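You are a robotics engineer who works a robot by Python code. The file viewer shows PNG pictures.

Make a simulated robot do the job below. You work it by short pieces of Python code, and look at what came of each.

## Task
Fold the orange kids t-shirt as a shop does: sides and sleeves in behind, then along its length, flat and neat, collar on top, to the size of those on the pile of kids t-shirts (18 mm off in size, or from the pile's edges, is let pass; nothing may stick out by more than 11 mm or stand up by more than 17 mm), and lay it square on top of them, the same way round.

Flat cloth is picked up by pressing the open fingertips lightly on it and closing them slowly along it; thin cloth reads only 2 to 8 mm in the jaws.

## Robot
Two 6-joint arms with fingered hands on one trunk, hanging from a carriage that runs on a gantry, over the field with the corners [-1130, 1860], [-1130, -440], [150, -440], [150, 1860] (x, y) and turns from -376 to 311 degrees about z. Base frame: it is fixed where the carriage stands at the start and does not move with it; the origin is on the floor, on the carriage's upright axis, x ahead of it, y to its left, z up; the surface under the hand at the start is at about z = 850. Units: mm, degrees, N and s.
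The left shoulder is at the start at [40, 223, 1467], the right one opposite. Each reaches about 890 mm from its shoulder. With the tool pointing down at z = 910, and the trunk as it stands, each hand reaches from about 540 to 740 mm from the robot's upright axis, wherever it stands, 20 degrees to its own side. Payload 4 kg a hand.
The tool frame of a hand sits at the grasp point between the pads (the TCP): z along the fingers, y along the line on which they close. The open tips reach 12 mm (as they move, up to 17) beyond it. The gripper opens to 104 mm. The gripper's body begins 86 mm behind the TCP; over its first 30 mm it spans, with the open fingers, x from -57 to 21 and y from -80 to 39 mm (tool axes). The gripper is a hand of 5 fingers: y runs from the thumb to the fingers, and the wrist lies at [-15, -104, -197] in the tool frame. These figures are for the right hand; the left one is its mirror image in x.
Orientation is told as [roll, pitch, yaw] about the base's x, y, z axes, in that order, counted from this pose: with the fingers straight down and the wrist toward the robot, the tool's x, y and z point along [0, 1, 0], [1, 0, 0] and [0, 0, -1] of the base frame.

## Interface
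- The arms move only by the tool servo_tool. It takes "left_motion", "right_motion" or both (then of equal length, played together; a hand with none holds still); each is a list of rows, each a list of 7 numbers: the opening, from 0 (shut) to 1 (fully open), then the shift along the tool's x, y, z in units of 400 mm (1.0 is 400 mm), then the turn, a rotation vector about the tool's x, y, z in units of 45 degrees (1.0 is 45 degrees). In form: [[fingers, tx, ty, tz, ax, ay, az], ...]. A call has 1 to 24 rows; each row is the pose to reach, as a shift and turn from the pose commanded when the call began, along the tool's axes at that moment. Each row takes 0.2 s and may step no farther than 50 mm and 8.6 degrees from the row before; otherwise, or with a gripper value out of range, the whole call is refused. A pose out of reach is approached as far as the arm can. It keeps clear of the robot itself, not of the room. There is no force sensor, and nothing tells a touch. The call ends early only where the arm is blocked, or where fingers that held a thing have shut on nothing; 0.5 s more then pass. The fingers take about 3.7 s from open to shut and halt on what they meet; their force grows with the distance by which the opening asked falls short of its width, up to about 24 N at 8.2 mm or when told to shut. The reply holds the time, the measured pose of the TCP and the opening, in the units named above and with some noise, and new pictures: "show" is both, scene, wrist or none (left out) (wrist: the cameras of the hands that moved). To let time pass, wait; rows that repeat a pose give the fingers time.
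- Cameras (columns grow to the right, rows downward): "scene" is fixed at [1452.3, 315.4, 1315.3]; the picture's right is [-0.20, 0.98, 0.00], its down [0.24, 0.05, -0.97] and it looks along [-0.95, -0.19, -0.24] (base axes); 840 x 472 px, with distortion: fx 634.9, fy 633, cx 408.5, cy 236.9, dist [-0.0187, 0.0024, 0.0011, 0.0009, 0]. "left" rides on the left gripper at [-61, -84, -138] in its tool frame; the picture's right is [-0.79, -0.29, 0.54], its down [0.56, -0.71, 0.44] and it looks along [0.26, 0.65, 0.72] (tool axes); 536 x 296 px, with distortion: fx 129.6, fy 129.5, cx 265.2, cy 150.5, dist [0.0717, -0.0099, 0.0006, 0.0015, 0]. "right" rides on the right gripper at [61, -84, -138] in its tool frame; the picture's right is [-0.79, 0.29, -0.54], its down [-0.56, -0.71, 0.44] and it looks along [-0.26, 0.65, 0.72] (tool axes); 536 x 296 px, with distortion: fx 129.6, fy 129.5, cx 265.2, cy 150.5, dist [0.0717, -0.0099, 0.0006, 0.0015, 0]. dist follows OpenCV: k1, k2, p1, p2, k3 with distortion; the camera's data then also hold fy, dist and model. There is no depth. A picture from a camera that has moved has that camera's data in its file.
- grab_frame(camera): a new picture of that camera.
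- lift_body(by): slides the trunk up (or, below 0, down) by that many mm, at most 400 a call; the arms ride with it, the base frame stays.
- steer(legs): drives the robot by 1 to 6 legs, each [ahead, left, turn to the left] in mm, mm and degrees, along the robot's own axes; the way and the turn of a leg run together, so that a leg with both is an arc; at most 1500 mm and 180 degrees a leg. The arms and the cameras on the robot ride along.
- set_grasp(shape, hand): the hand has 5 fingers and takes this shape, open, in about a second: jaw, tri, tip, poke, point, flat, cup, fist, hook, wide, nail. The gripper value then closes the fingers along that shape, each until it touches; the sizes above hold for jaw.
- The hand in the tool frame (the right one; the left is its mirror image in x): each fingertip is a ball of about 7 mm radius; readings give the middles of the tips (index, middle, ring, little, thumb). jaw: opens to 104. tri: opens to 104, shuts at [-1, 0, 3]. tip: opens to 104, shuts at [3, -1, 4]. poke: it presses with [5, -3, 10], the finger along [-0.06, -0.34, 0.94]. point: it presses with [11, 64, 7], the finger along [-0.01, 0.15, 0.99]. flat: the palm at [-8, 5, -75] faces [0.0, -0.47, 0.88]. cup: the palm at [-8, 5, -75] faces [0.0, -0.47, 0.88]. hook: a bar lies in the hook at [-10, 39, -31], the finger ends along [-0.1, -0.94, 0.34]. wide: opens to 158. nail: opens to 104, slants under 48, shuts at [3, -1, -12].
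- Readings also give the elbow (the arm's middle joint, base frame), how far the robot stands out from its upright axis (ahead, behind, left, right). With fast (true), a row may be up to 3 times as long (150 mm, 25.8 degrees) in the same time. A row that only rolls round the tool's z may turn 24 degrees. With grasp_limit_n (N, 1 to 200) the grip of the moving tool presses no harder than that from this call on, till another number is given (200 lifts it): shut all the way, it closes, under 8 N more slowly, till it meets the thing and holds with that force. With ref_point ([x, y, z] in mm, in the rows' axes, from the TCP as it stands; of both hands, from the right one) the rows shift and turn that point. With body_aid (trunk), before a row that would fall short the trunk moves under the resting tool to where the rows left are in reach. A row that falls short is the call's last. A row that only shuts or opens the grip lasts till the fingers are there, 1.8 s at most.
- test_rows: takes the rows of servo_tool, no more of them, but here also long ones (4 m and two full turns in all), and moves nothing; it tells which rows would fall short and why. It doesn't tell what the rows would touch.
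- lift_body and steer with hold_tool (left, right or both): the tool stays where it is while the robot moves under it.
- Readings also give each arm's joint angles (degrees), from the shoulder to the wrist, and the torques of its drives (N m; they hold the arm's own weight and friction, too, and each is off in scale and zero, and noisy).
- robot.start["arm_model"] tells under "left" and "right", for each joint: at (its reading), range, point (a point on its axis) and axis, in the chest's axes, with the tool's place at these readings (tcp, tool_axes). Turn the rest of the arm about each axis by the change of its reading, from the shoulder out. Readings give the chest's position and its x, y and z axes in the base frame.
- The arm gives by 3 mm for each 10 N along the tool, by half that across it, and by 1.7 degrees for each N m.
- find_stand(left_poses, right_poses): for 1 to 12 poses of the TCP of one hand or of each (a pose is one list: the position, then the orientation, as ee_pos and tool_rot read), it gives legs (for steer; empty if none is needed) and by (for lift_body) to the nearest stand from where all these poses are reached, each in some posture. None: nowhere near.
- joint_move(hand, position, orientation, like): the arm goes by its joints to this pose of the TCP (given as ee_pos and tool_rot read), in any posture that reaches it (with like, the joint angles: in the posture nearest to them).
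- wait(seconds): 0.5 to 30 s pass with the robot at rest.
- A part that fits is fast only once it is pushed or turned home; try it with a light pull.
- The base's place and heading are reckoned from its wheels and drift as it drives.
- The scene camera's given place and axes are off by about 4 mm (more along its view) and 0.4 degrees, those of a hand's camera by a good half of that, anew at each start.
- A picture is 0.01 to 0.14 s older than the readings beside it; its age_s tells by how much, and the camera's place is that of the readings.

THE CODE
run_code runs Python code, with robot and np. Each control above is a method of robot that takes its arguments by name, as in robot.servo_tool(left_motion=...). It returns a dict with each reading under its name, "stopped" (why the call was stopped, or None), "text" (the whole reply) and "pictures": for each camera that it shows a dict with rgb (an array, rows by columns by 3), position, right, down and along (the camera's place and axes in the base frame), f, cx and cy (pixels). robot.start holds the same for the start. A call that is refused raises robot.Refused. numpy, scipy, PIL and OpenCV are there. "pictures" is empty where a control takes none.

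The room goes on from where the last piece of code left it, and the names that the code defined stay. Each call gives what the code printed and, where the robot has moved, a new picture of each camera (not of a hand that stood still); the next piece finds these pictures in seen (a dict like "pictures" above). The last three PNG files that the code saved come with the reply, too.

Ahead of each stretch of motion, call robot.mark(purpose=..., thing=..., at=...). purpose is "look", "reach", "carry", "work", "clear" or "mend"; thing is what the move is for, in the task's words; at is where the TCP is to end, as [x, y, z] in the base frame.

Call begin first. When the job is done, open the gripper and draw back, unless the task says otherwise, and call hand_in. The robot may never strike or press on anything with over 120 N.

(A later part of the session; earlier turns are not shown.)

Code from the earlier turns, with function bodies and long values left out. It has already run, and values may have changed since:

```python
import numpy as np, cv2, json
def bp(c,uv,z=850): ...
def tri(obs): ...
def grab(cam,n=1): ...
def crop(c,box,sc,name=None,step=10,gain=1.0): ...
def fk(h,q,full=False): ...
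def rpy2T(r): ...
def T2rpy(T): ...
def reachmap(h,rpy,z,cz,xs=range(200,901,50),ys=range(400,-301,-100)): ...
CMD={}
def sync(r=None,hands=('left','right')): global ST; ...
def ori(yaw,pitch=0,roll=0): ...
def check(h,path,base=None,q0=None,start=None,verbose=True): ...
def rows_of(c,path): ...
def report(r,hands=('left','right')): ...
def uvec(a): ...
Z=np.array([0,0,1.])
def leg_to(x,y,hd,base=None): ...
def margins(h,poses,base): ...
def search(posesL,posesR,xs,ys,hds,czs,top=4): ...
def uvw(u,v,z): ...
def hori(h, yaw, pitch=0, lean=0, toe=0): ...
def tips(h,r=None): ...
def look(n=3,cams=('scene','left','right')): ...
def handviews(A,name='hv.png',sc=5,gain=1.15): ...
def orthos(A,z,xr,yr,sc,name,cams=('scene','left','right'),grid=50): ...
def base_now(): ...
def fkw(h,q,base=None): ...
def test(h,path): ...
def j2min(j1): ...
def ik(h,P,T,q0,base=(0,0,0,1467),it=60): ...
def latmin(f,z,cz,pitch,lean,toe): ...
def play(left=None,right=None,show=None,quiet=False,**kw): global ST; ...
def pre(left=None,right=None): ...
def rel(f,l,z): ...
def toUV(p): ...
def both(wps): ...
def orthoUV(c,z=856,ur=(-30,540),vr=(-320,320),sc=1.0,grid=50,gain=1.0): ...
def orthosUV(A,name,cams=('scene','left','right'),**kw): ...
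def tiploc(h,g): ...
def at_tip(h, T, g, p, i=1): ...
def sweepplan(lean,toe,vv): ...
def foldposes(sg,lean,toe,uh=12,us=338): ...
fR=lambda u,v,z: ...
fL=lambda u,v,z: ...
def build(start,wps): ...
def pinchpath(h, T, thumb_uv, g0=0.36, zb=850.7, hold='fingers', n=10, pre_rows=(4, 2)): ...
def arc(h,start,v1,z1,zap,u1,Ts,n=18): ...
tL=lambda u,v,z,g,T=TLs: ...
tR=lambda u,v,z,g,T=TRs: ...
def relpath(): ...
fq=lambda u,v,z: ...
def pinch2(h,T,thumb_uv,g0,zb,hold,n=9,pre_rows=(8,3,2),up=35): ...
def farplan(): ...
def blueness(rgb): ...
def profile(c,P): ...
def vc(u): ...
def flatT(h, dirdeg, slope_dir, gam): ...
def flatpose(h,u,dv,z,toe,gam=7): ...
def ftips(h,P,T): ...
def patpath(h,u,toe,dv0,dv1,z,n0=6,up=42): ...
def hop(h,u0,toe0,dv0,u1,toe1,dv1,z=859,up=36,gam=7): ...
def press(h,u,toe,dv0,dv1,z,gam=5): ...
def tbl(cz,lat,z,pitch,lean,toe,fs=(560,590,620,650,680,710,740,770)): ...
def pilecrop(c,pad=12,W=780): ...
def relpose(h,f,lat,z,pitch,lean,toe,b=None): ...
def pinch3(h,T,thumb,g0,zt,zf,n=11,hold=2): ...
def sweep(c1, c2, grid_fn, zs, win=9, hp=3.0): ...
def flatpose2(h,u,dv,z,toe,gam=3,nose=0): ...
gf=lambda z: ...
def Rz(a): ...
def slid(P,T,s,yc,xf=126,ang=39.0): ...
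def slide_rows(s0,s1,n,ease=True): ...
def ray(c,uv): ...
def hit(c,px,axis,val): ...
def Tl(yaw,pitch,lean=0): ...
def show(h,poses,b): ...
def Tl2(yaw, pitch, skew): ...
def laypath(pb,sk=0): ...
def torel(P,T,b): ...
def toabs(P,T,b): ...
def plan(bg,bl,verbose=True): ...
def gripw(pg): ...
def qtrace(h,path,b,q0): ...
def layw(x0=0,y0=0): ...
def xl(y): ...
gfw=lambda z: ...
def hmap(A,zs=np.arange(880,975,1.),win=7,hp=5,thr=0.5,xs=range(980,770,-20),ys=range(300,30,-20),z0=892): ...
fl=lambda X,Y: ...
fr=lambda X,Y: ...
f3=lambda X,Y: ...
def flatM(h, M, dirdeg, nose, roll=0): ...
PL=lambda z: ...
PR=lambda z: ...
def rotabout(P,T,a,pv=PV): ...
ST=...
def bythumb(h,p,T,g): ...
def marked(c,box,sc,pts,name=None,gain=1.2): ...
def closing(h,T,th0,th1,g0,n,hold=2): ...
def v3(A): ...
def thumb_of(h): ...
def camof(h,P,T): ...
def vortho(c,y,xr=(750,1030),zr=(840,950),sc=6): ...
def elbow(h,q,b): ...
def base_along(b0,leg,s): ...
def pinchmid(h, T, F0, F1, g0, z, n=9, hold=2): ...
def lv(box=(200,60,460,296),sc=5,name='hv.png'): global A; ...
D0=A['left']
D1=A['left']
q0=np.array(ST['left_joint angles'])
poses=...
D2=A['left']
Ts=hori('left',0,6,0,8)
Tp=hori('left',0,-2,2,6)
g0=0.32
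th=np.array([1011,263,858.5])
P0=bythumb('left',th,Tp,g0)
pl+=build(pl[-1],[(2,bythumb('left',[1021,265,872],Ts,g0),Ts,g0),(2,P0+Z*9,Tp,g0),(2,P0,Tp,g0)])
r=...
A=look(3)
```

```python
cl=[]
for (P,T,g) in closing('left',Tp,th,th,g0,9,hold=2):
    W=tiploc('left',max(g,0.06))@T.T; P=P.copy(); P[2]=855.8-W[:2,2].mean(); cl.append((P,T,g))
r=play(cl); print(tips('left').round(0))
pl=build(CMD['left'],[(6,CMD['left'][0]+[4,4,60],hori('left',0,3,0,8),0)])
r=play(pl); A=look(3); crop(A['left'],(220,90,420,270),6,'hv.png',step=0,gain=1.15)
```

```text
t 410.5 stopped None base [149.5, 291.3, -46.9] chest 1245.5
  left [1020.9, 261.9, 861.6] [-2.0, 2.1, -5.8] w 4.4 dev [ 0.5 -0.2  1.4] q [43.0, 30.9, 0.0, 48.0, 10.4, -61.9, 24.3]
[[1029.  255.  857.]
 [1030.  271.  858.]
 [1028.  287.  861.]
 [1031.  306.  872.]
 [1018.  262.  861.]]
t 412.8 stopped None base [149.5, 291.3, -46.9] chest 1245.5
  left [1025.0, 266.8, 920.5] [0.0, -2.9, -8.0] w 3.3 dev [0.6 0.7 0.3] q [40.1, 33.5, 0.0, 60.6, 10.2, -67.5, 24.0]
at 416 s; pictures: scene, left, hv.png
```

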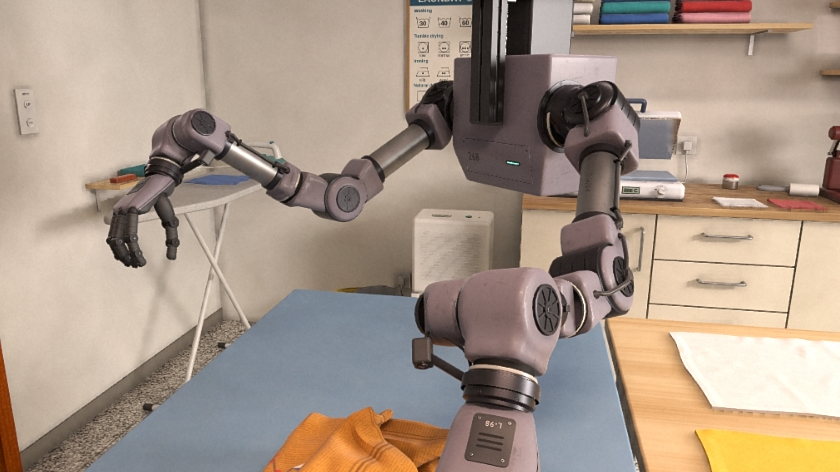

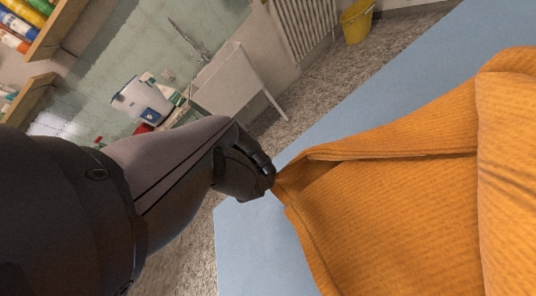

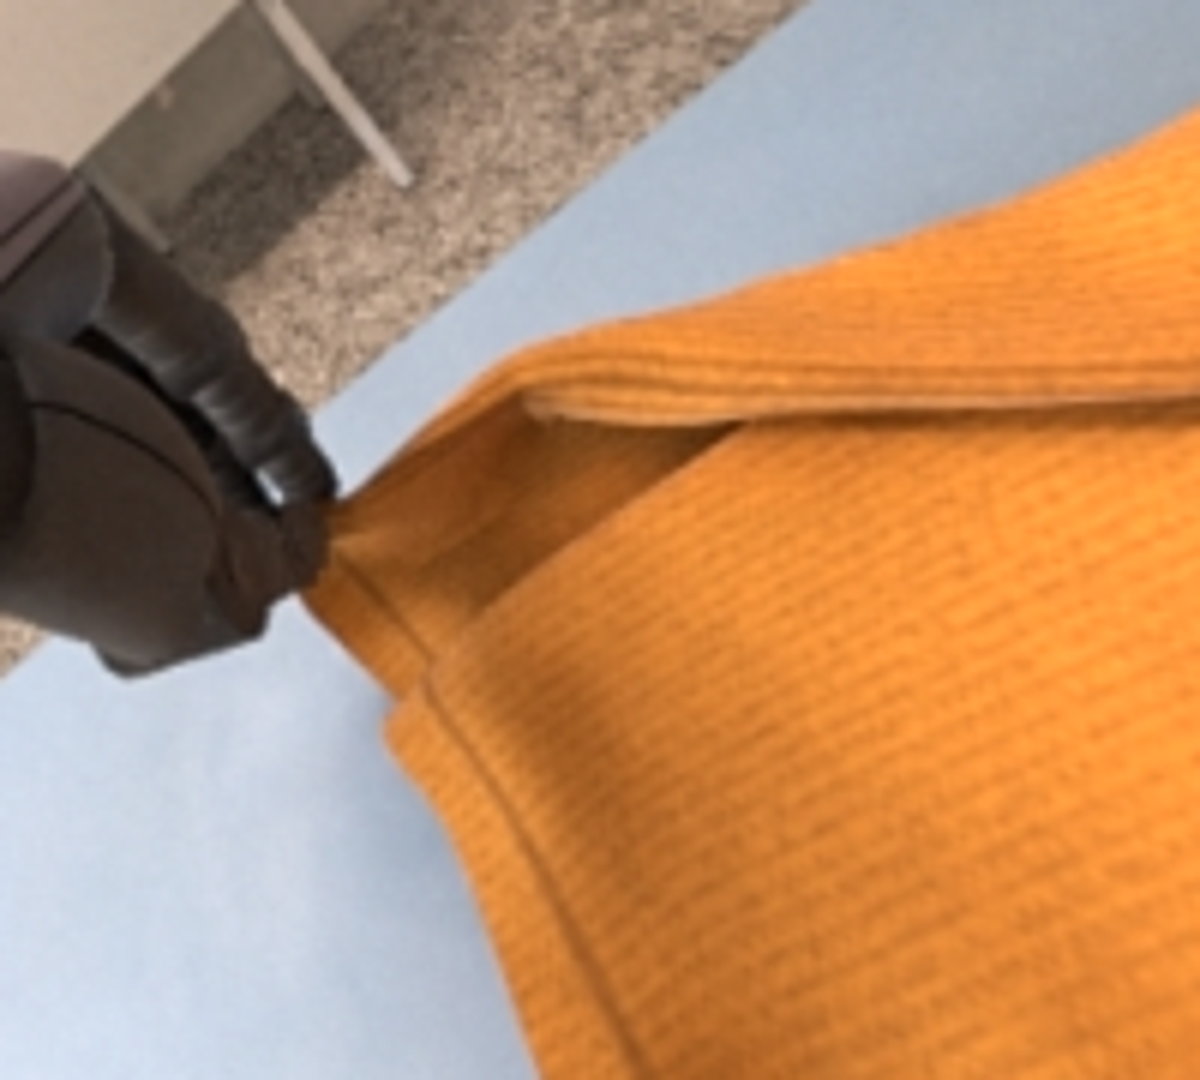

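```python
robot.mark(purpose='mend',thing='far side flap of the orange t-shirt',at=[880,266,912])
pl=build(CMD['left'],[(6,np.array([1000,266,980.]),hori('left',0,5,0,12),0)])
r=play(pl); A=look(3); E1=A['left']; print(E1['position']); marked(E1,(240,90,460,296),6,[('pile far',(983,258,887)),('',(978,200,887)),('',(975,120,887))],'hv.png',gain=1.15)
orthos(A,897,(840,1060),(60,320),4,'o.png',cams=('left',),grid=20)
```

```text
t 418.3 stopped None base [149.5, 291.3, -46.9] chest 1245.5
  left [1000.2, 266.2, 979.8] [0.1, -5.0, -12.2] w 3.3 dev [ 0.2  0.2 -0.2] q [35.8, 37.7, 0.0, 76.8, 15.6, -76.7, 24.1]
[ 895.1  226.4 1109.3]
at 419 s; pictures: scene, left, hv.png, o.png
```

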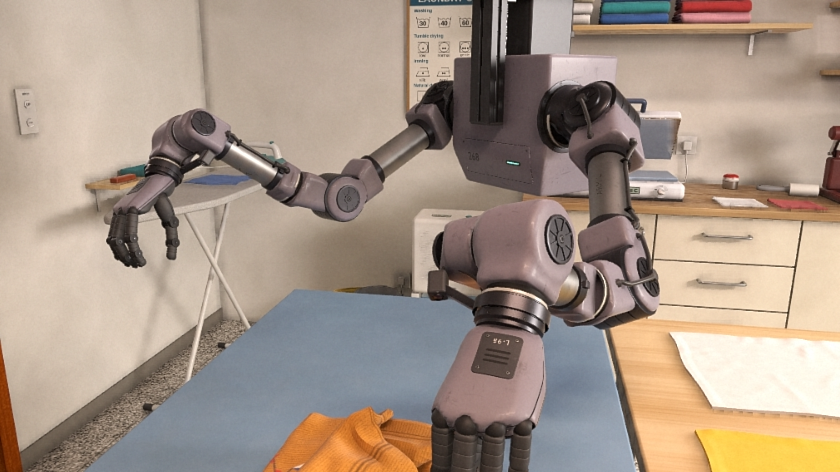

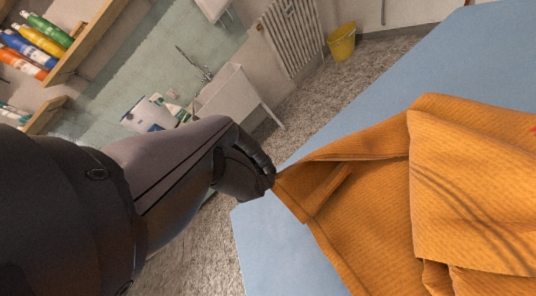

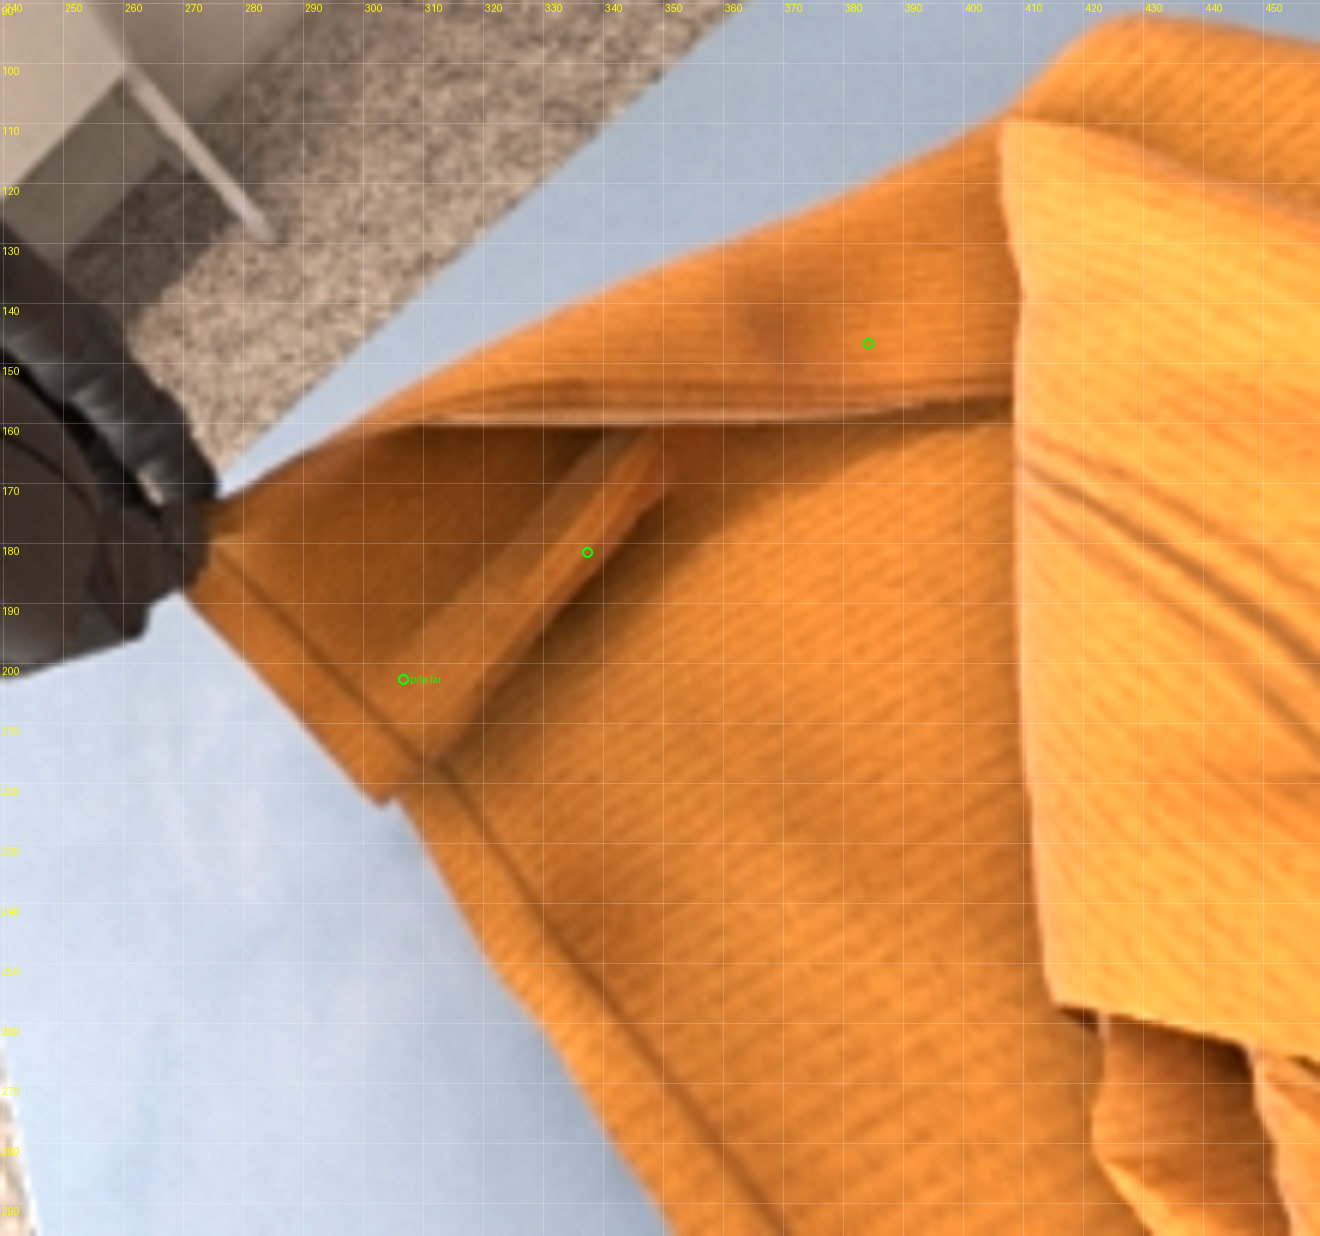

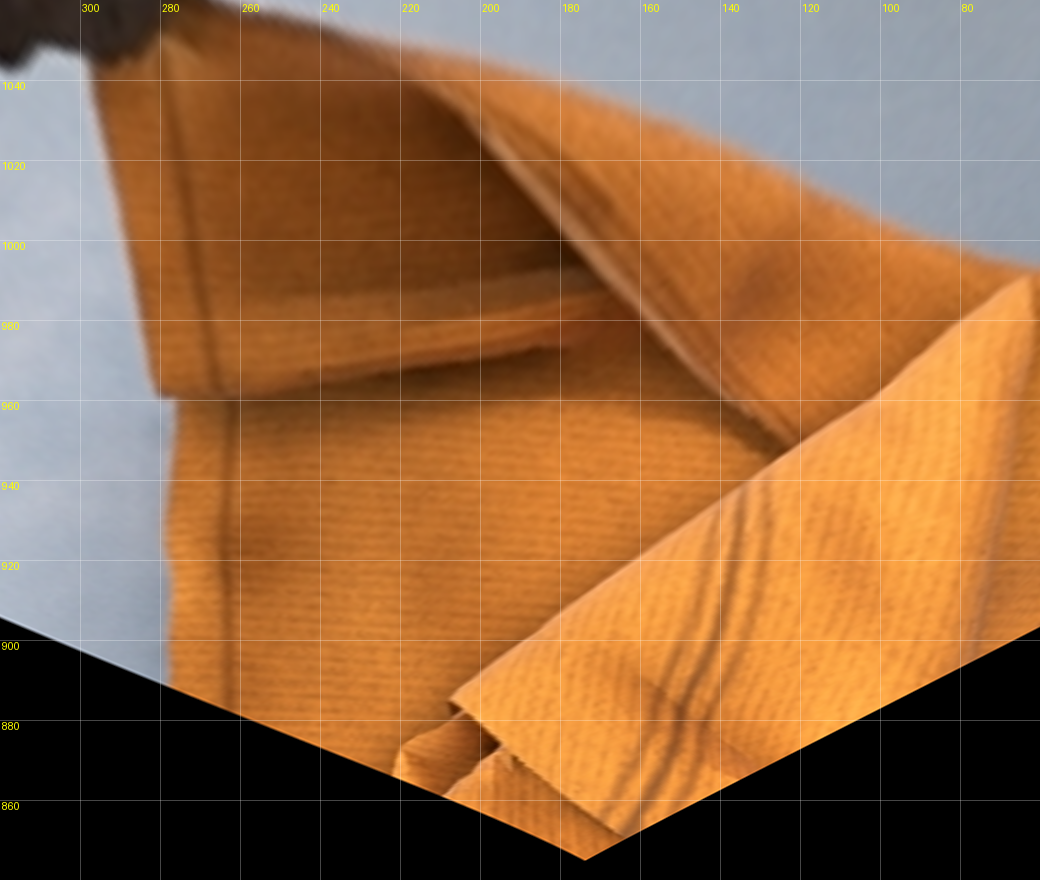

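```python
pl=build(CMD['left'],[(4,np.array([1028,267,984.]),hori('left',0,3,0,12),0)])
r=play(pl); A=look(3); E2=A['left']; marked(E2,(240,90,460,296),6,[('pile far',(983,258,887)),('',(978,200,887)),('',(975,120,887))],'hv.png',gain=1.15)
orthos(A,897,(840,1060),(60,320),4,'o.png',cams=('left',),grid=20)
```

```text
t 420.3 stopped None base [149.5, 291.3, -46.9] chest 1245.5
  left [1028.1, 266.9, 983.8] [0.2, -3.0, -12.0] w 3.3 dev [ 0.1 -0.1 -0.2] q [44.6, 36.0, 0.0, 64.5, 14.2, -74.7, 18.2]
at 421 s; pictures: scene, left, hv.png, o.png
```

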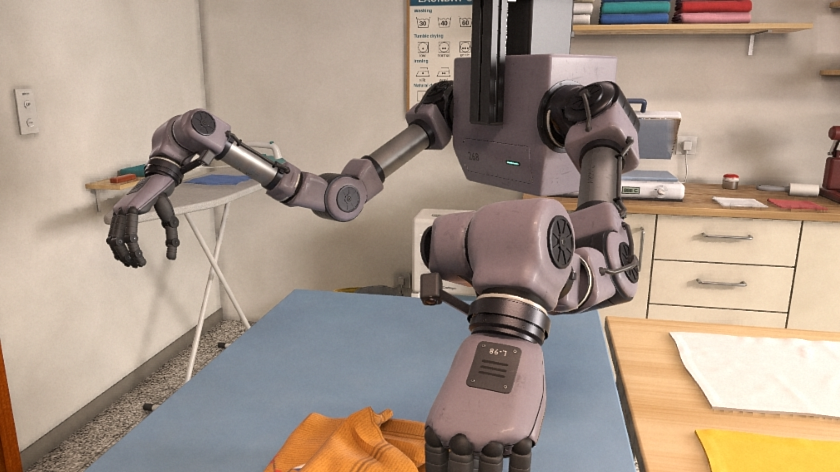

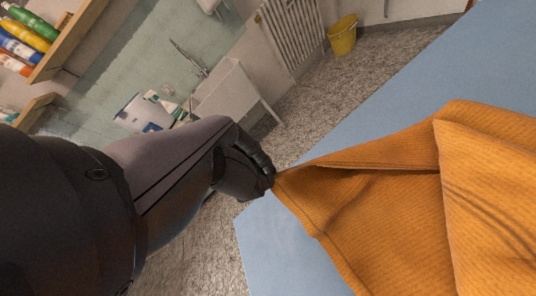

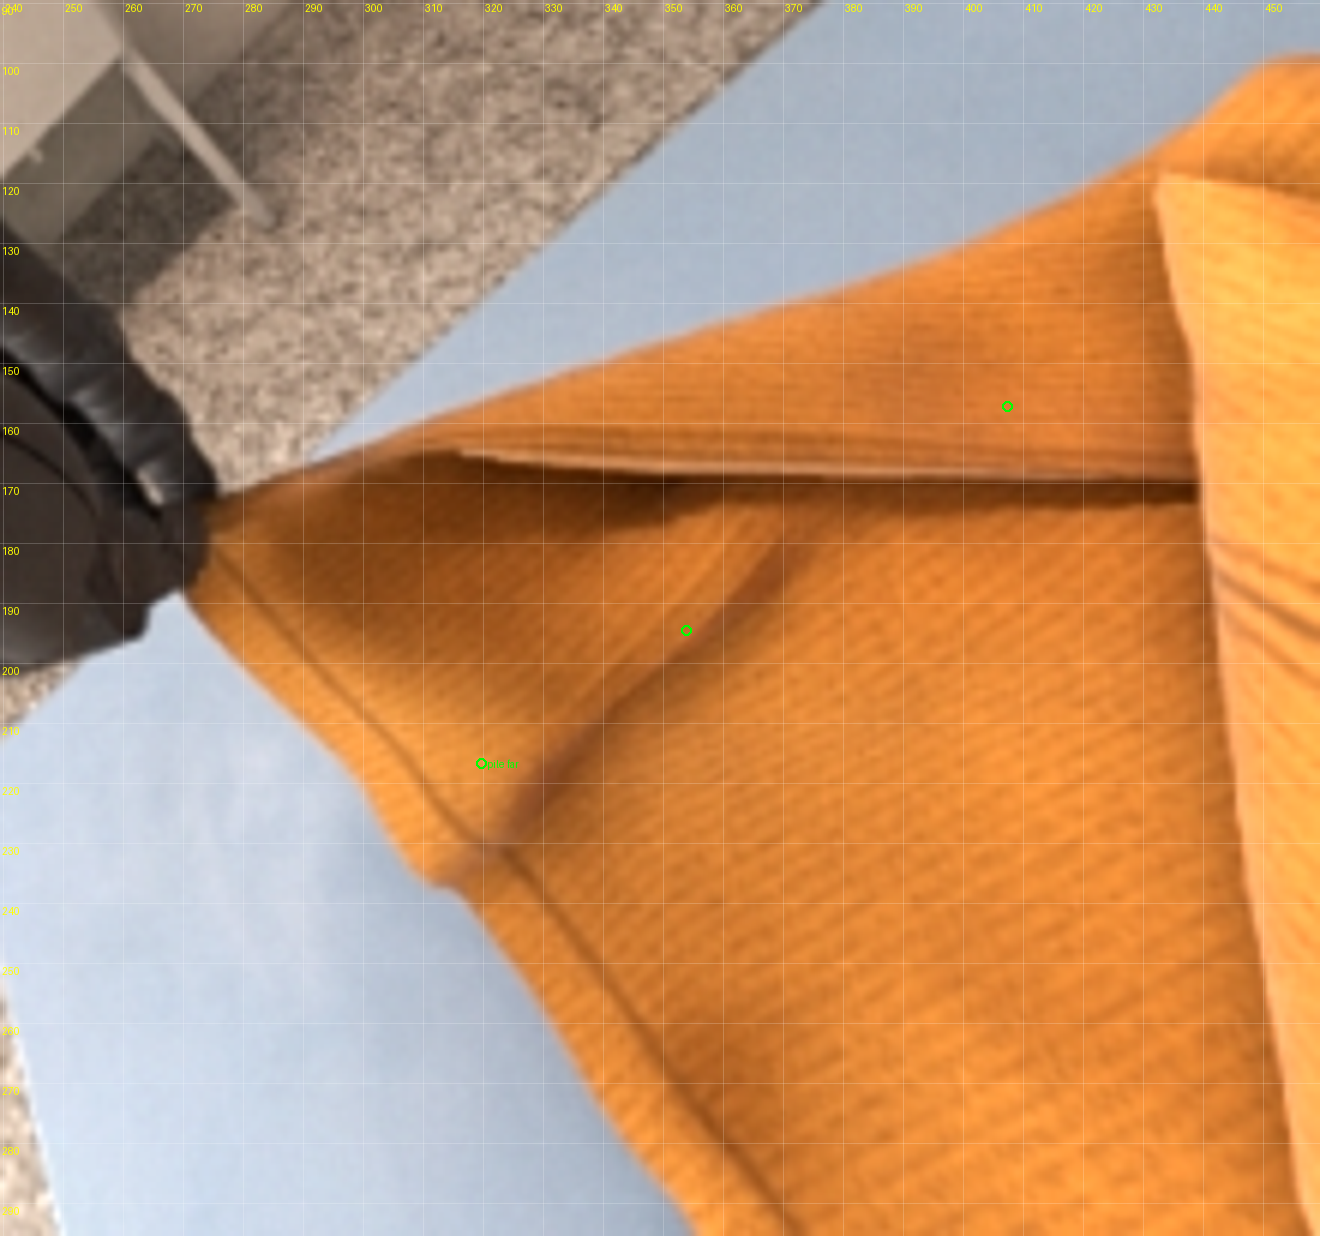

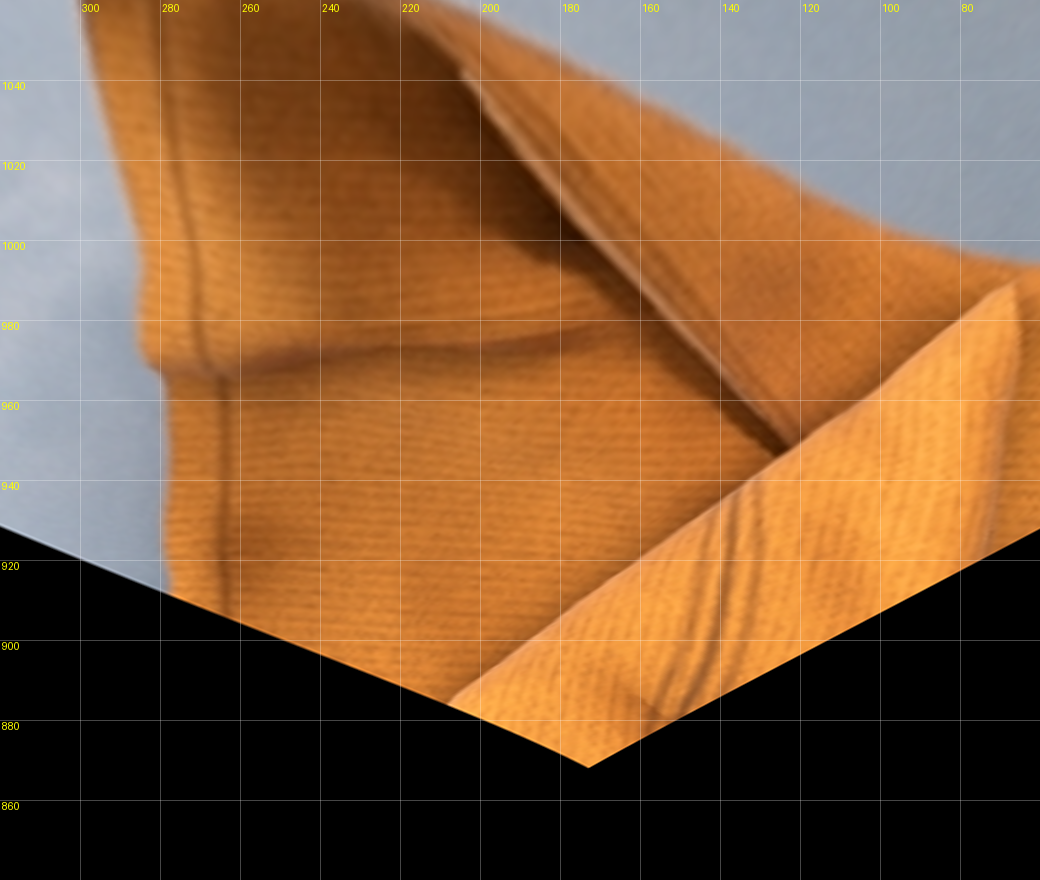

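```python
Tf=hori('left',0,10,0,10)
pl=build(CMD['left'],[(3,np.array([988,266,997.]),hori('left',0,5,0,12),0),(3,np.array([935,265,990.]),Tf,0),(3,np.array([897,265,955.]),Tf,0),(3,np.array([886,265,922.]),Tf,0)])
if pre(pl): r=play(pl)
A=look(3); E3=A['left']; print(E3['position']); marked(E3,(220,70,440,296),6,[('pile far',(983,258,897)),('',(979,200,897)),('',(975,120,897))],'hv.png',gain=1.15)
orthos(A,903,(800,1040),(40,320),4,'o.png',cams=('left',),grid=20); crop(A['scene'],(330,370,520,472),8,'s.png',step=0,gain=1.2)
```

```text
left: rows 12 margin 33.2 at 6 q=[ 18.  41.   0. 102.  12. -82.  41.] err 0.0 step 19.3mm 1.8deg dq 6.4 elbow z 980
t 423.4 stopped None base [149.5, 291.3, -46.9] chest 1245.5
  left [886.1, 265.7, 922.5] [-0.1, -10.0, -9.9] w 3.3 dev [0.1 0.7 0.5] q [8.3, 37.8, 0.0, 105.4, 6.9, -76.7, 45.0]
[ 772.2  224.  1042.6]
at 423 s; pictures: scene, left, hv.png, o.png, s.png
```

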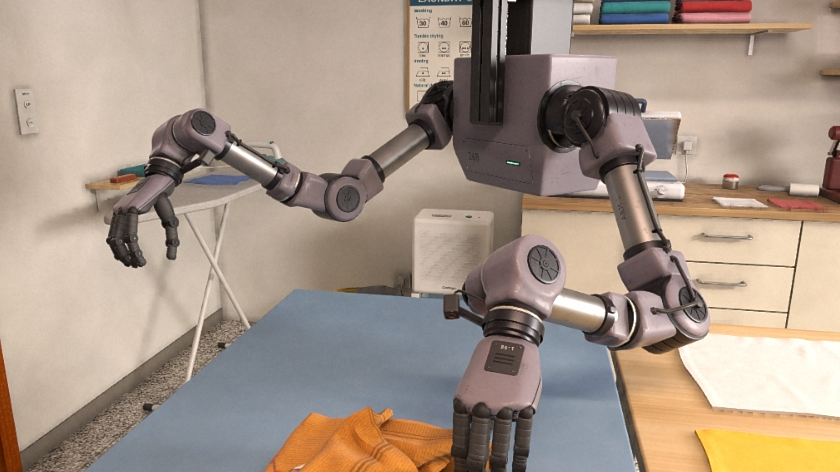

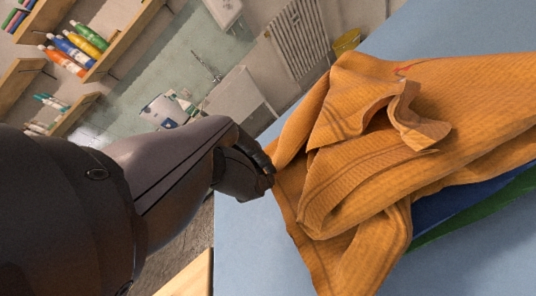

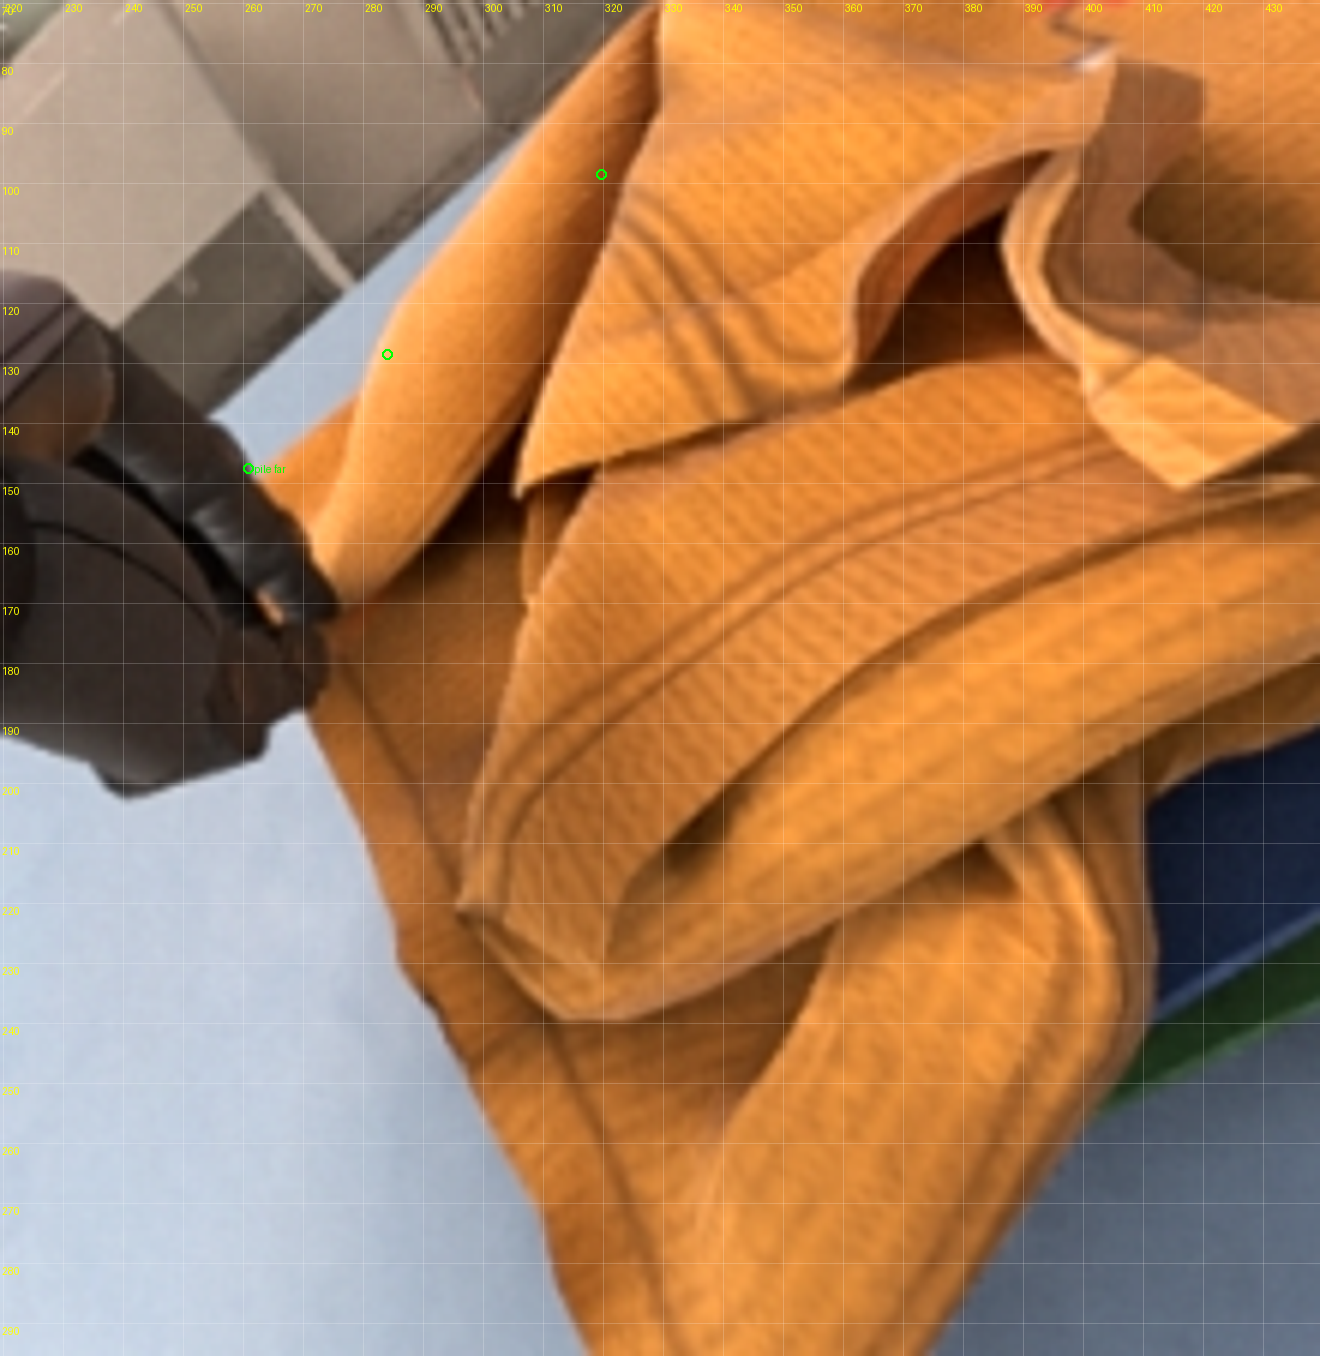

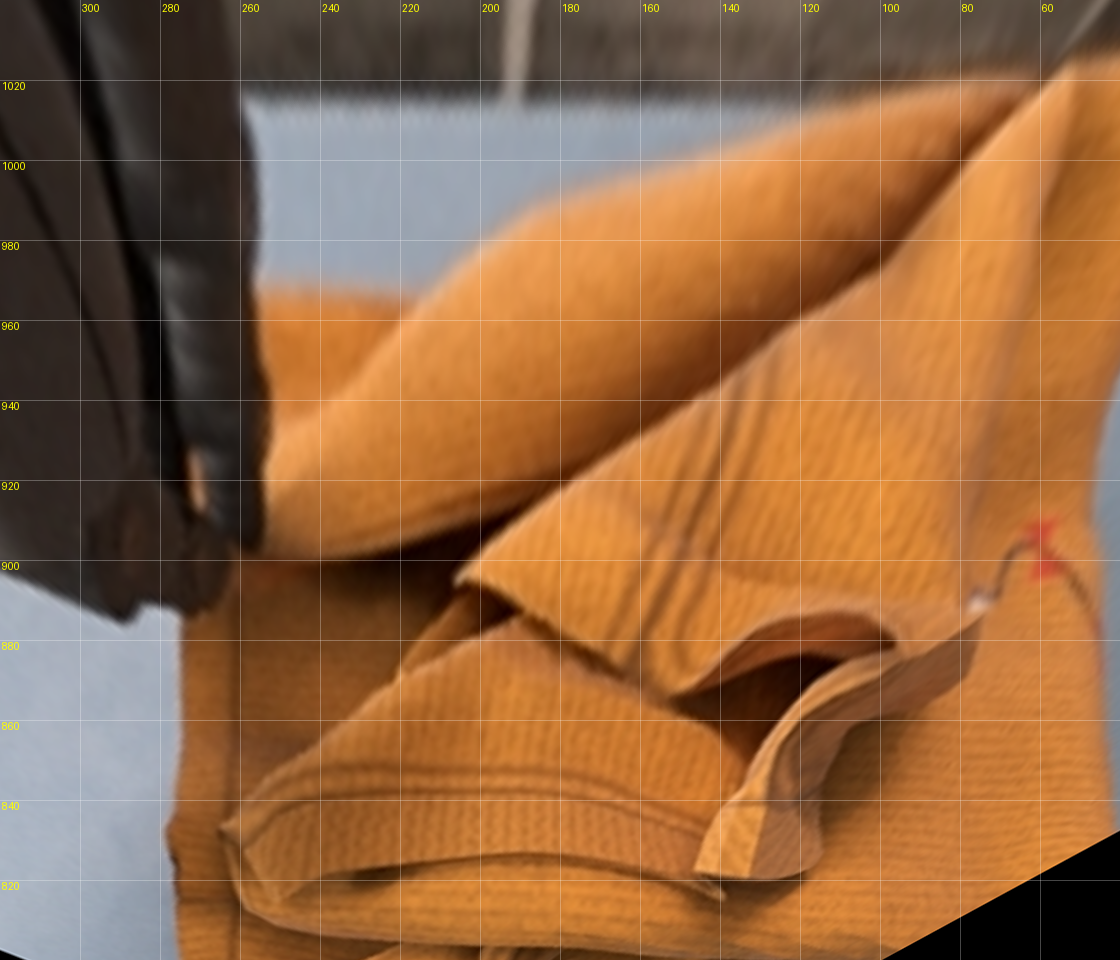

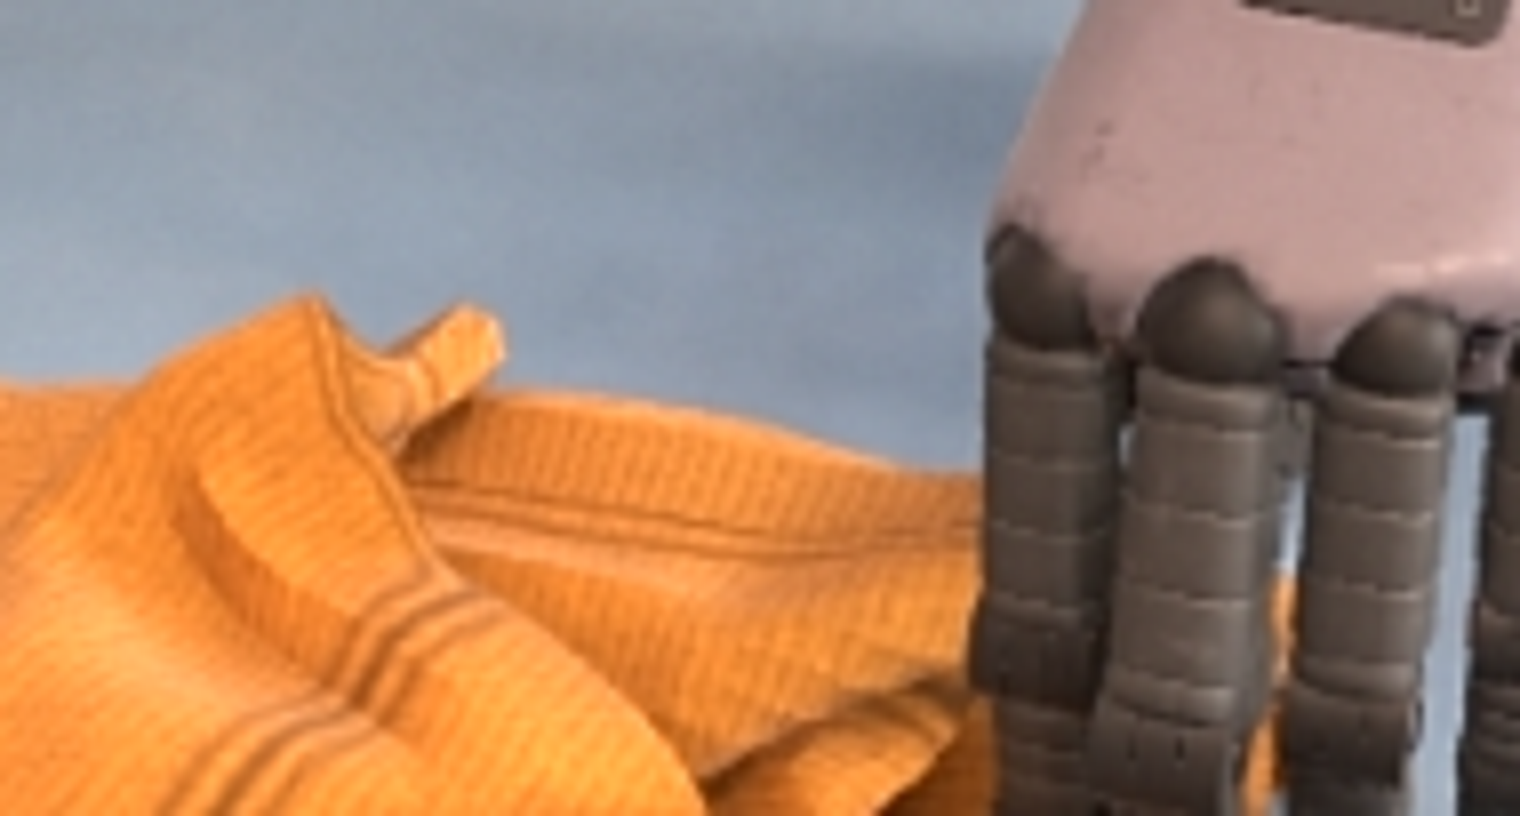

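```python
pl=build(CMD['left'],[(5,np.array([880,284,916.]),Tf,0)])
r=play(pl)
A=look(3); E4=A['left']; marked(E4,(220,70,440,296),6,[('pile far',(983,258,897)),('',(979,200,897)),('',(975,120,897))],'hv.png',gain=1.15)
orthos(A,903,(800,1040),(40,320),4,'o.png',cams=('left',),grid=20); crop(A['right'],(0,0,150,110),9,'s.png',step=0,gain=1.2)
```

```text
t 424.8 stopped None base [149.5, 291.3, -46.9] chest 1245.5
  left [880.1, 285.0, 916.0] [0.0, -10.0, -9.9] w 3.3 dev [0.1 1.  0. ] q [3.0, 42.5, 0.0, 107.7, 9.4, -74.3, 49.5]
at 425 s; pictures: scene, left, hv.png, o.png, s.png
```

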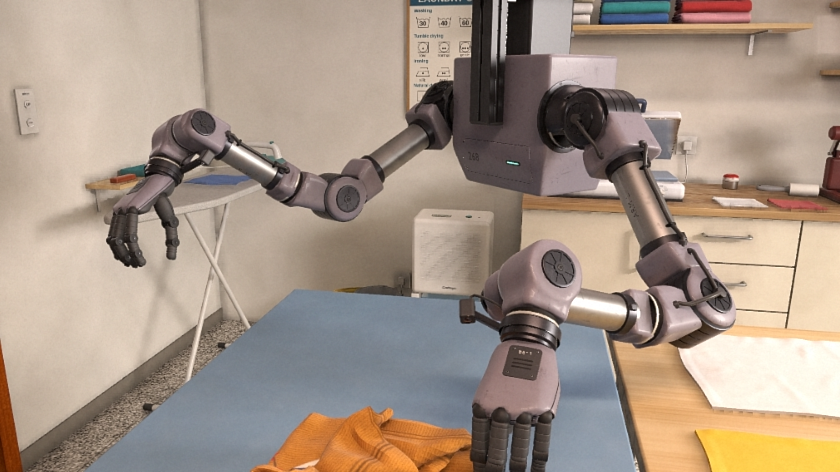

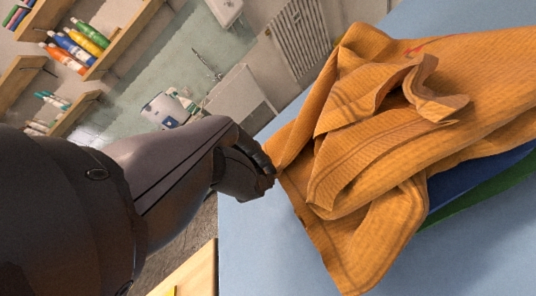

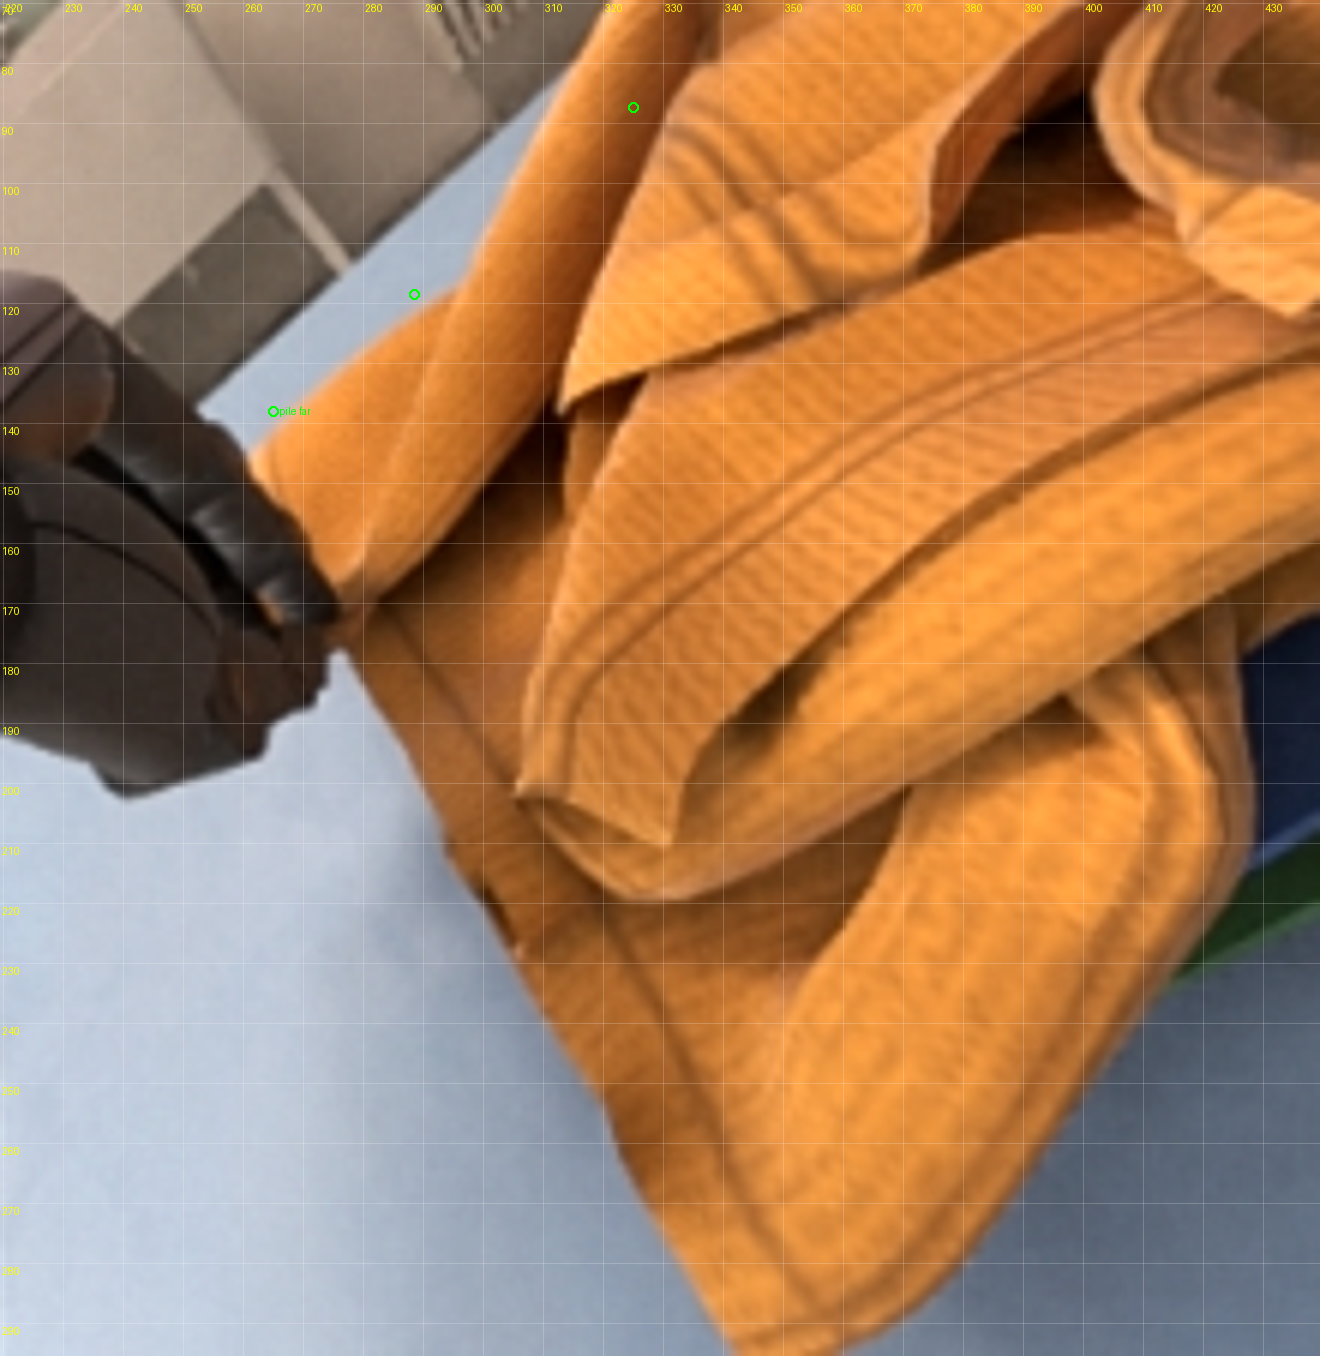

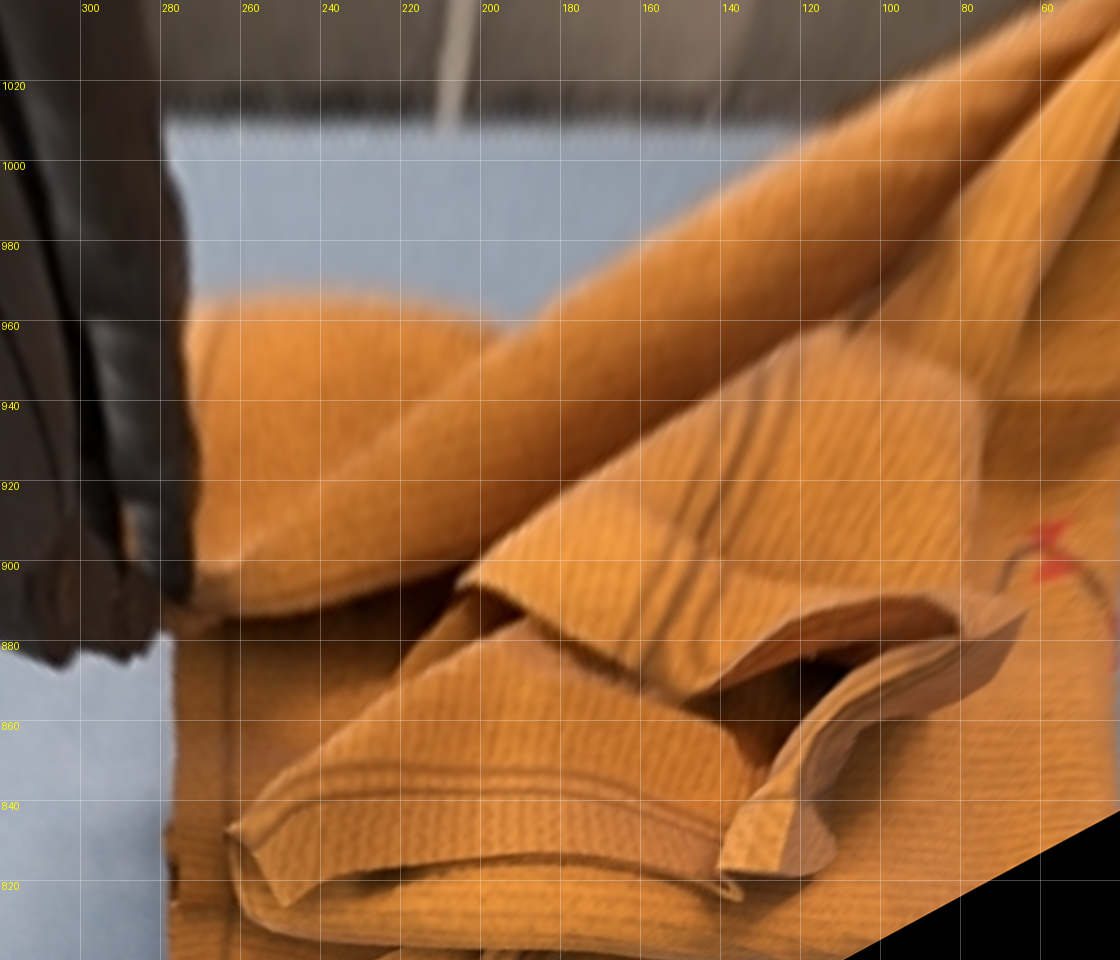

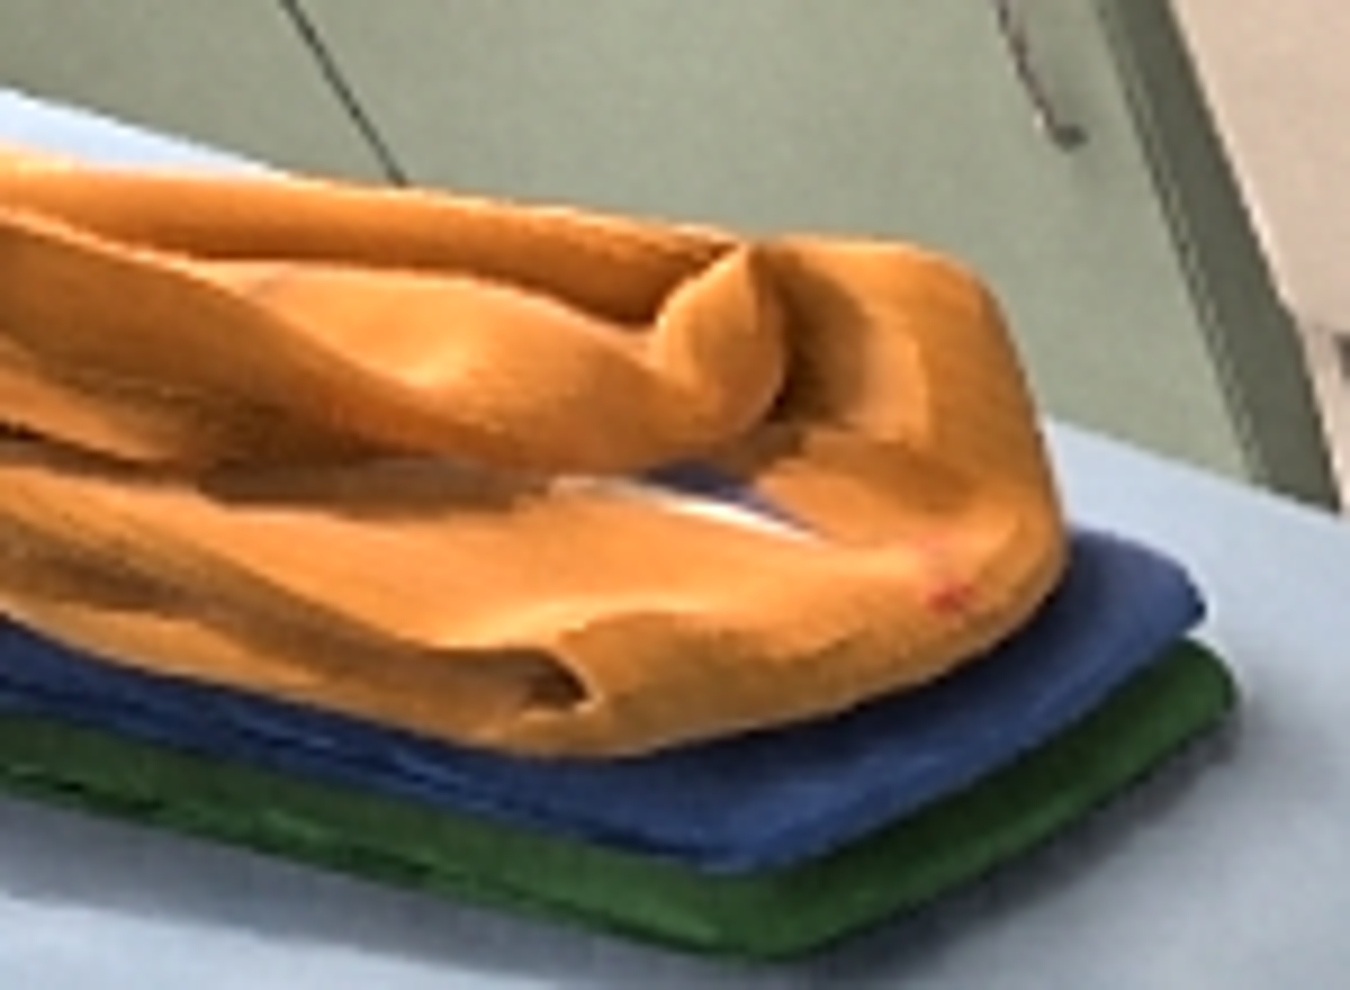

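```python
pl=build(CMD['left'],[(3,np.array([881,262,920.]),Tf,0),(4,np.array([876,244,913.]),Tf,0)])
r=play(pl)
A=look(3); E5=A['left']
orthos(A,903,(800,1040),(40,320),4,'o.png',cams=('left',),grid=20); crop(A['right'],(0,0,150,110),9,'s.png',step=0,gain=1.2)
```

```text
t 426.5 stopped None base [149.5, 291.3, -46.9] chest 1245.5
  left [876.2, 244.5, 913.5] [-0.1, -10.0, -9.9] w 3.3 dev [0.2 0.5 0.5] q [10.5, 31.8, 0.0, 104.4, 2.0, -77.7, 42.2]
at 427 s; pictures: scene, left, o.png, s.png
```

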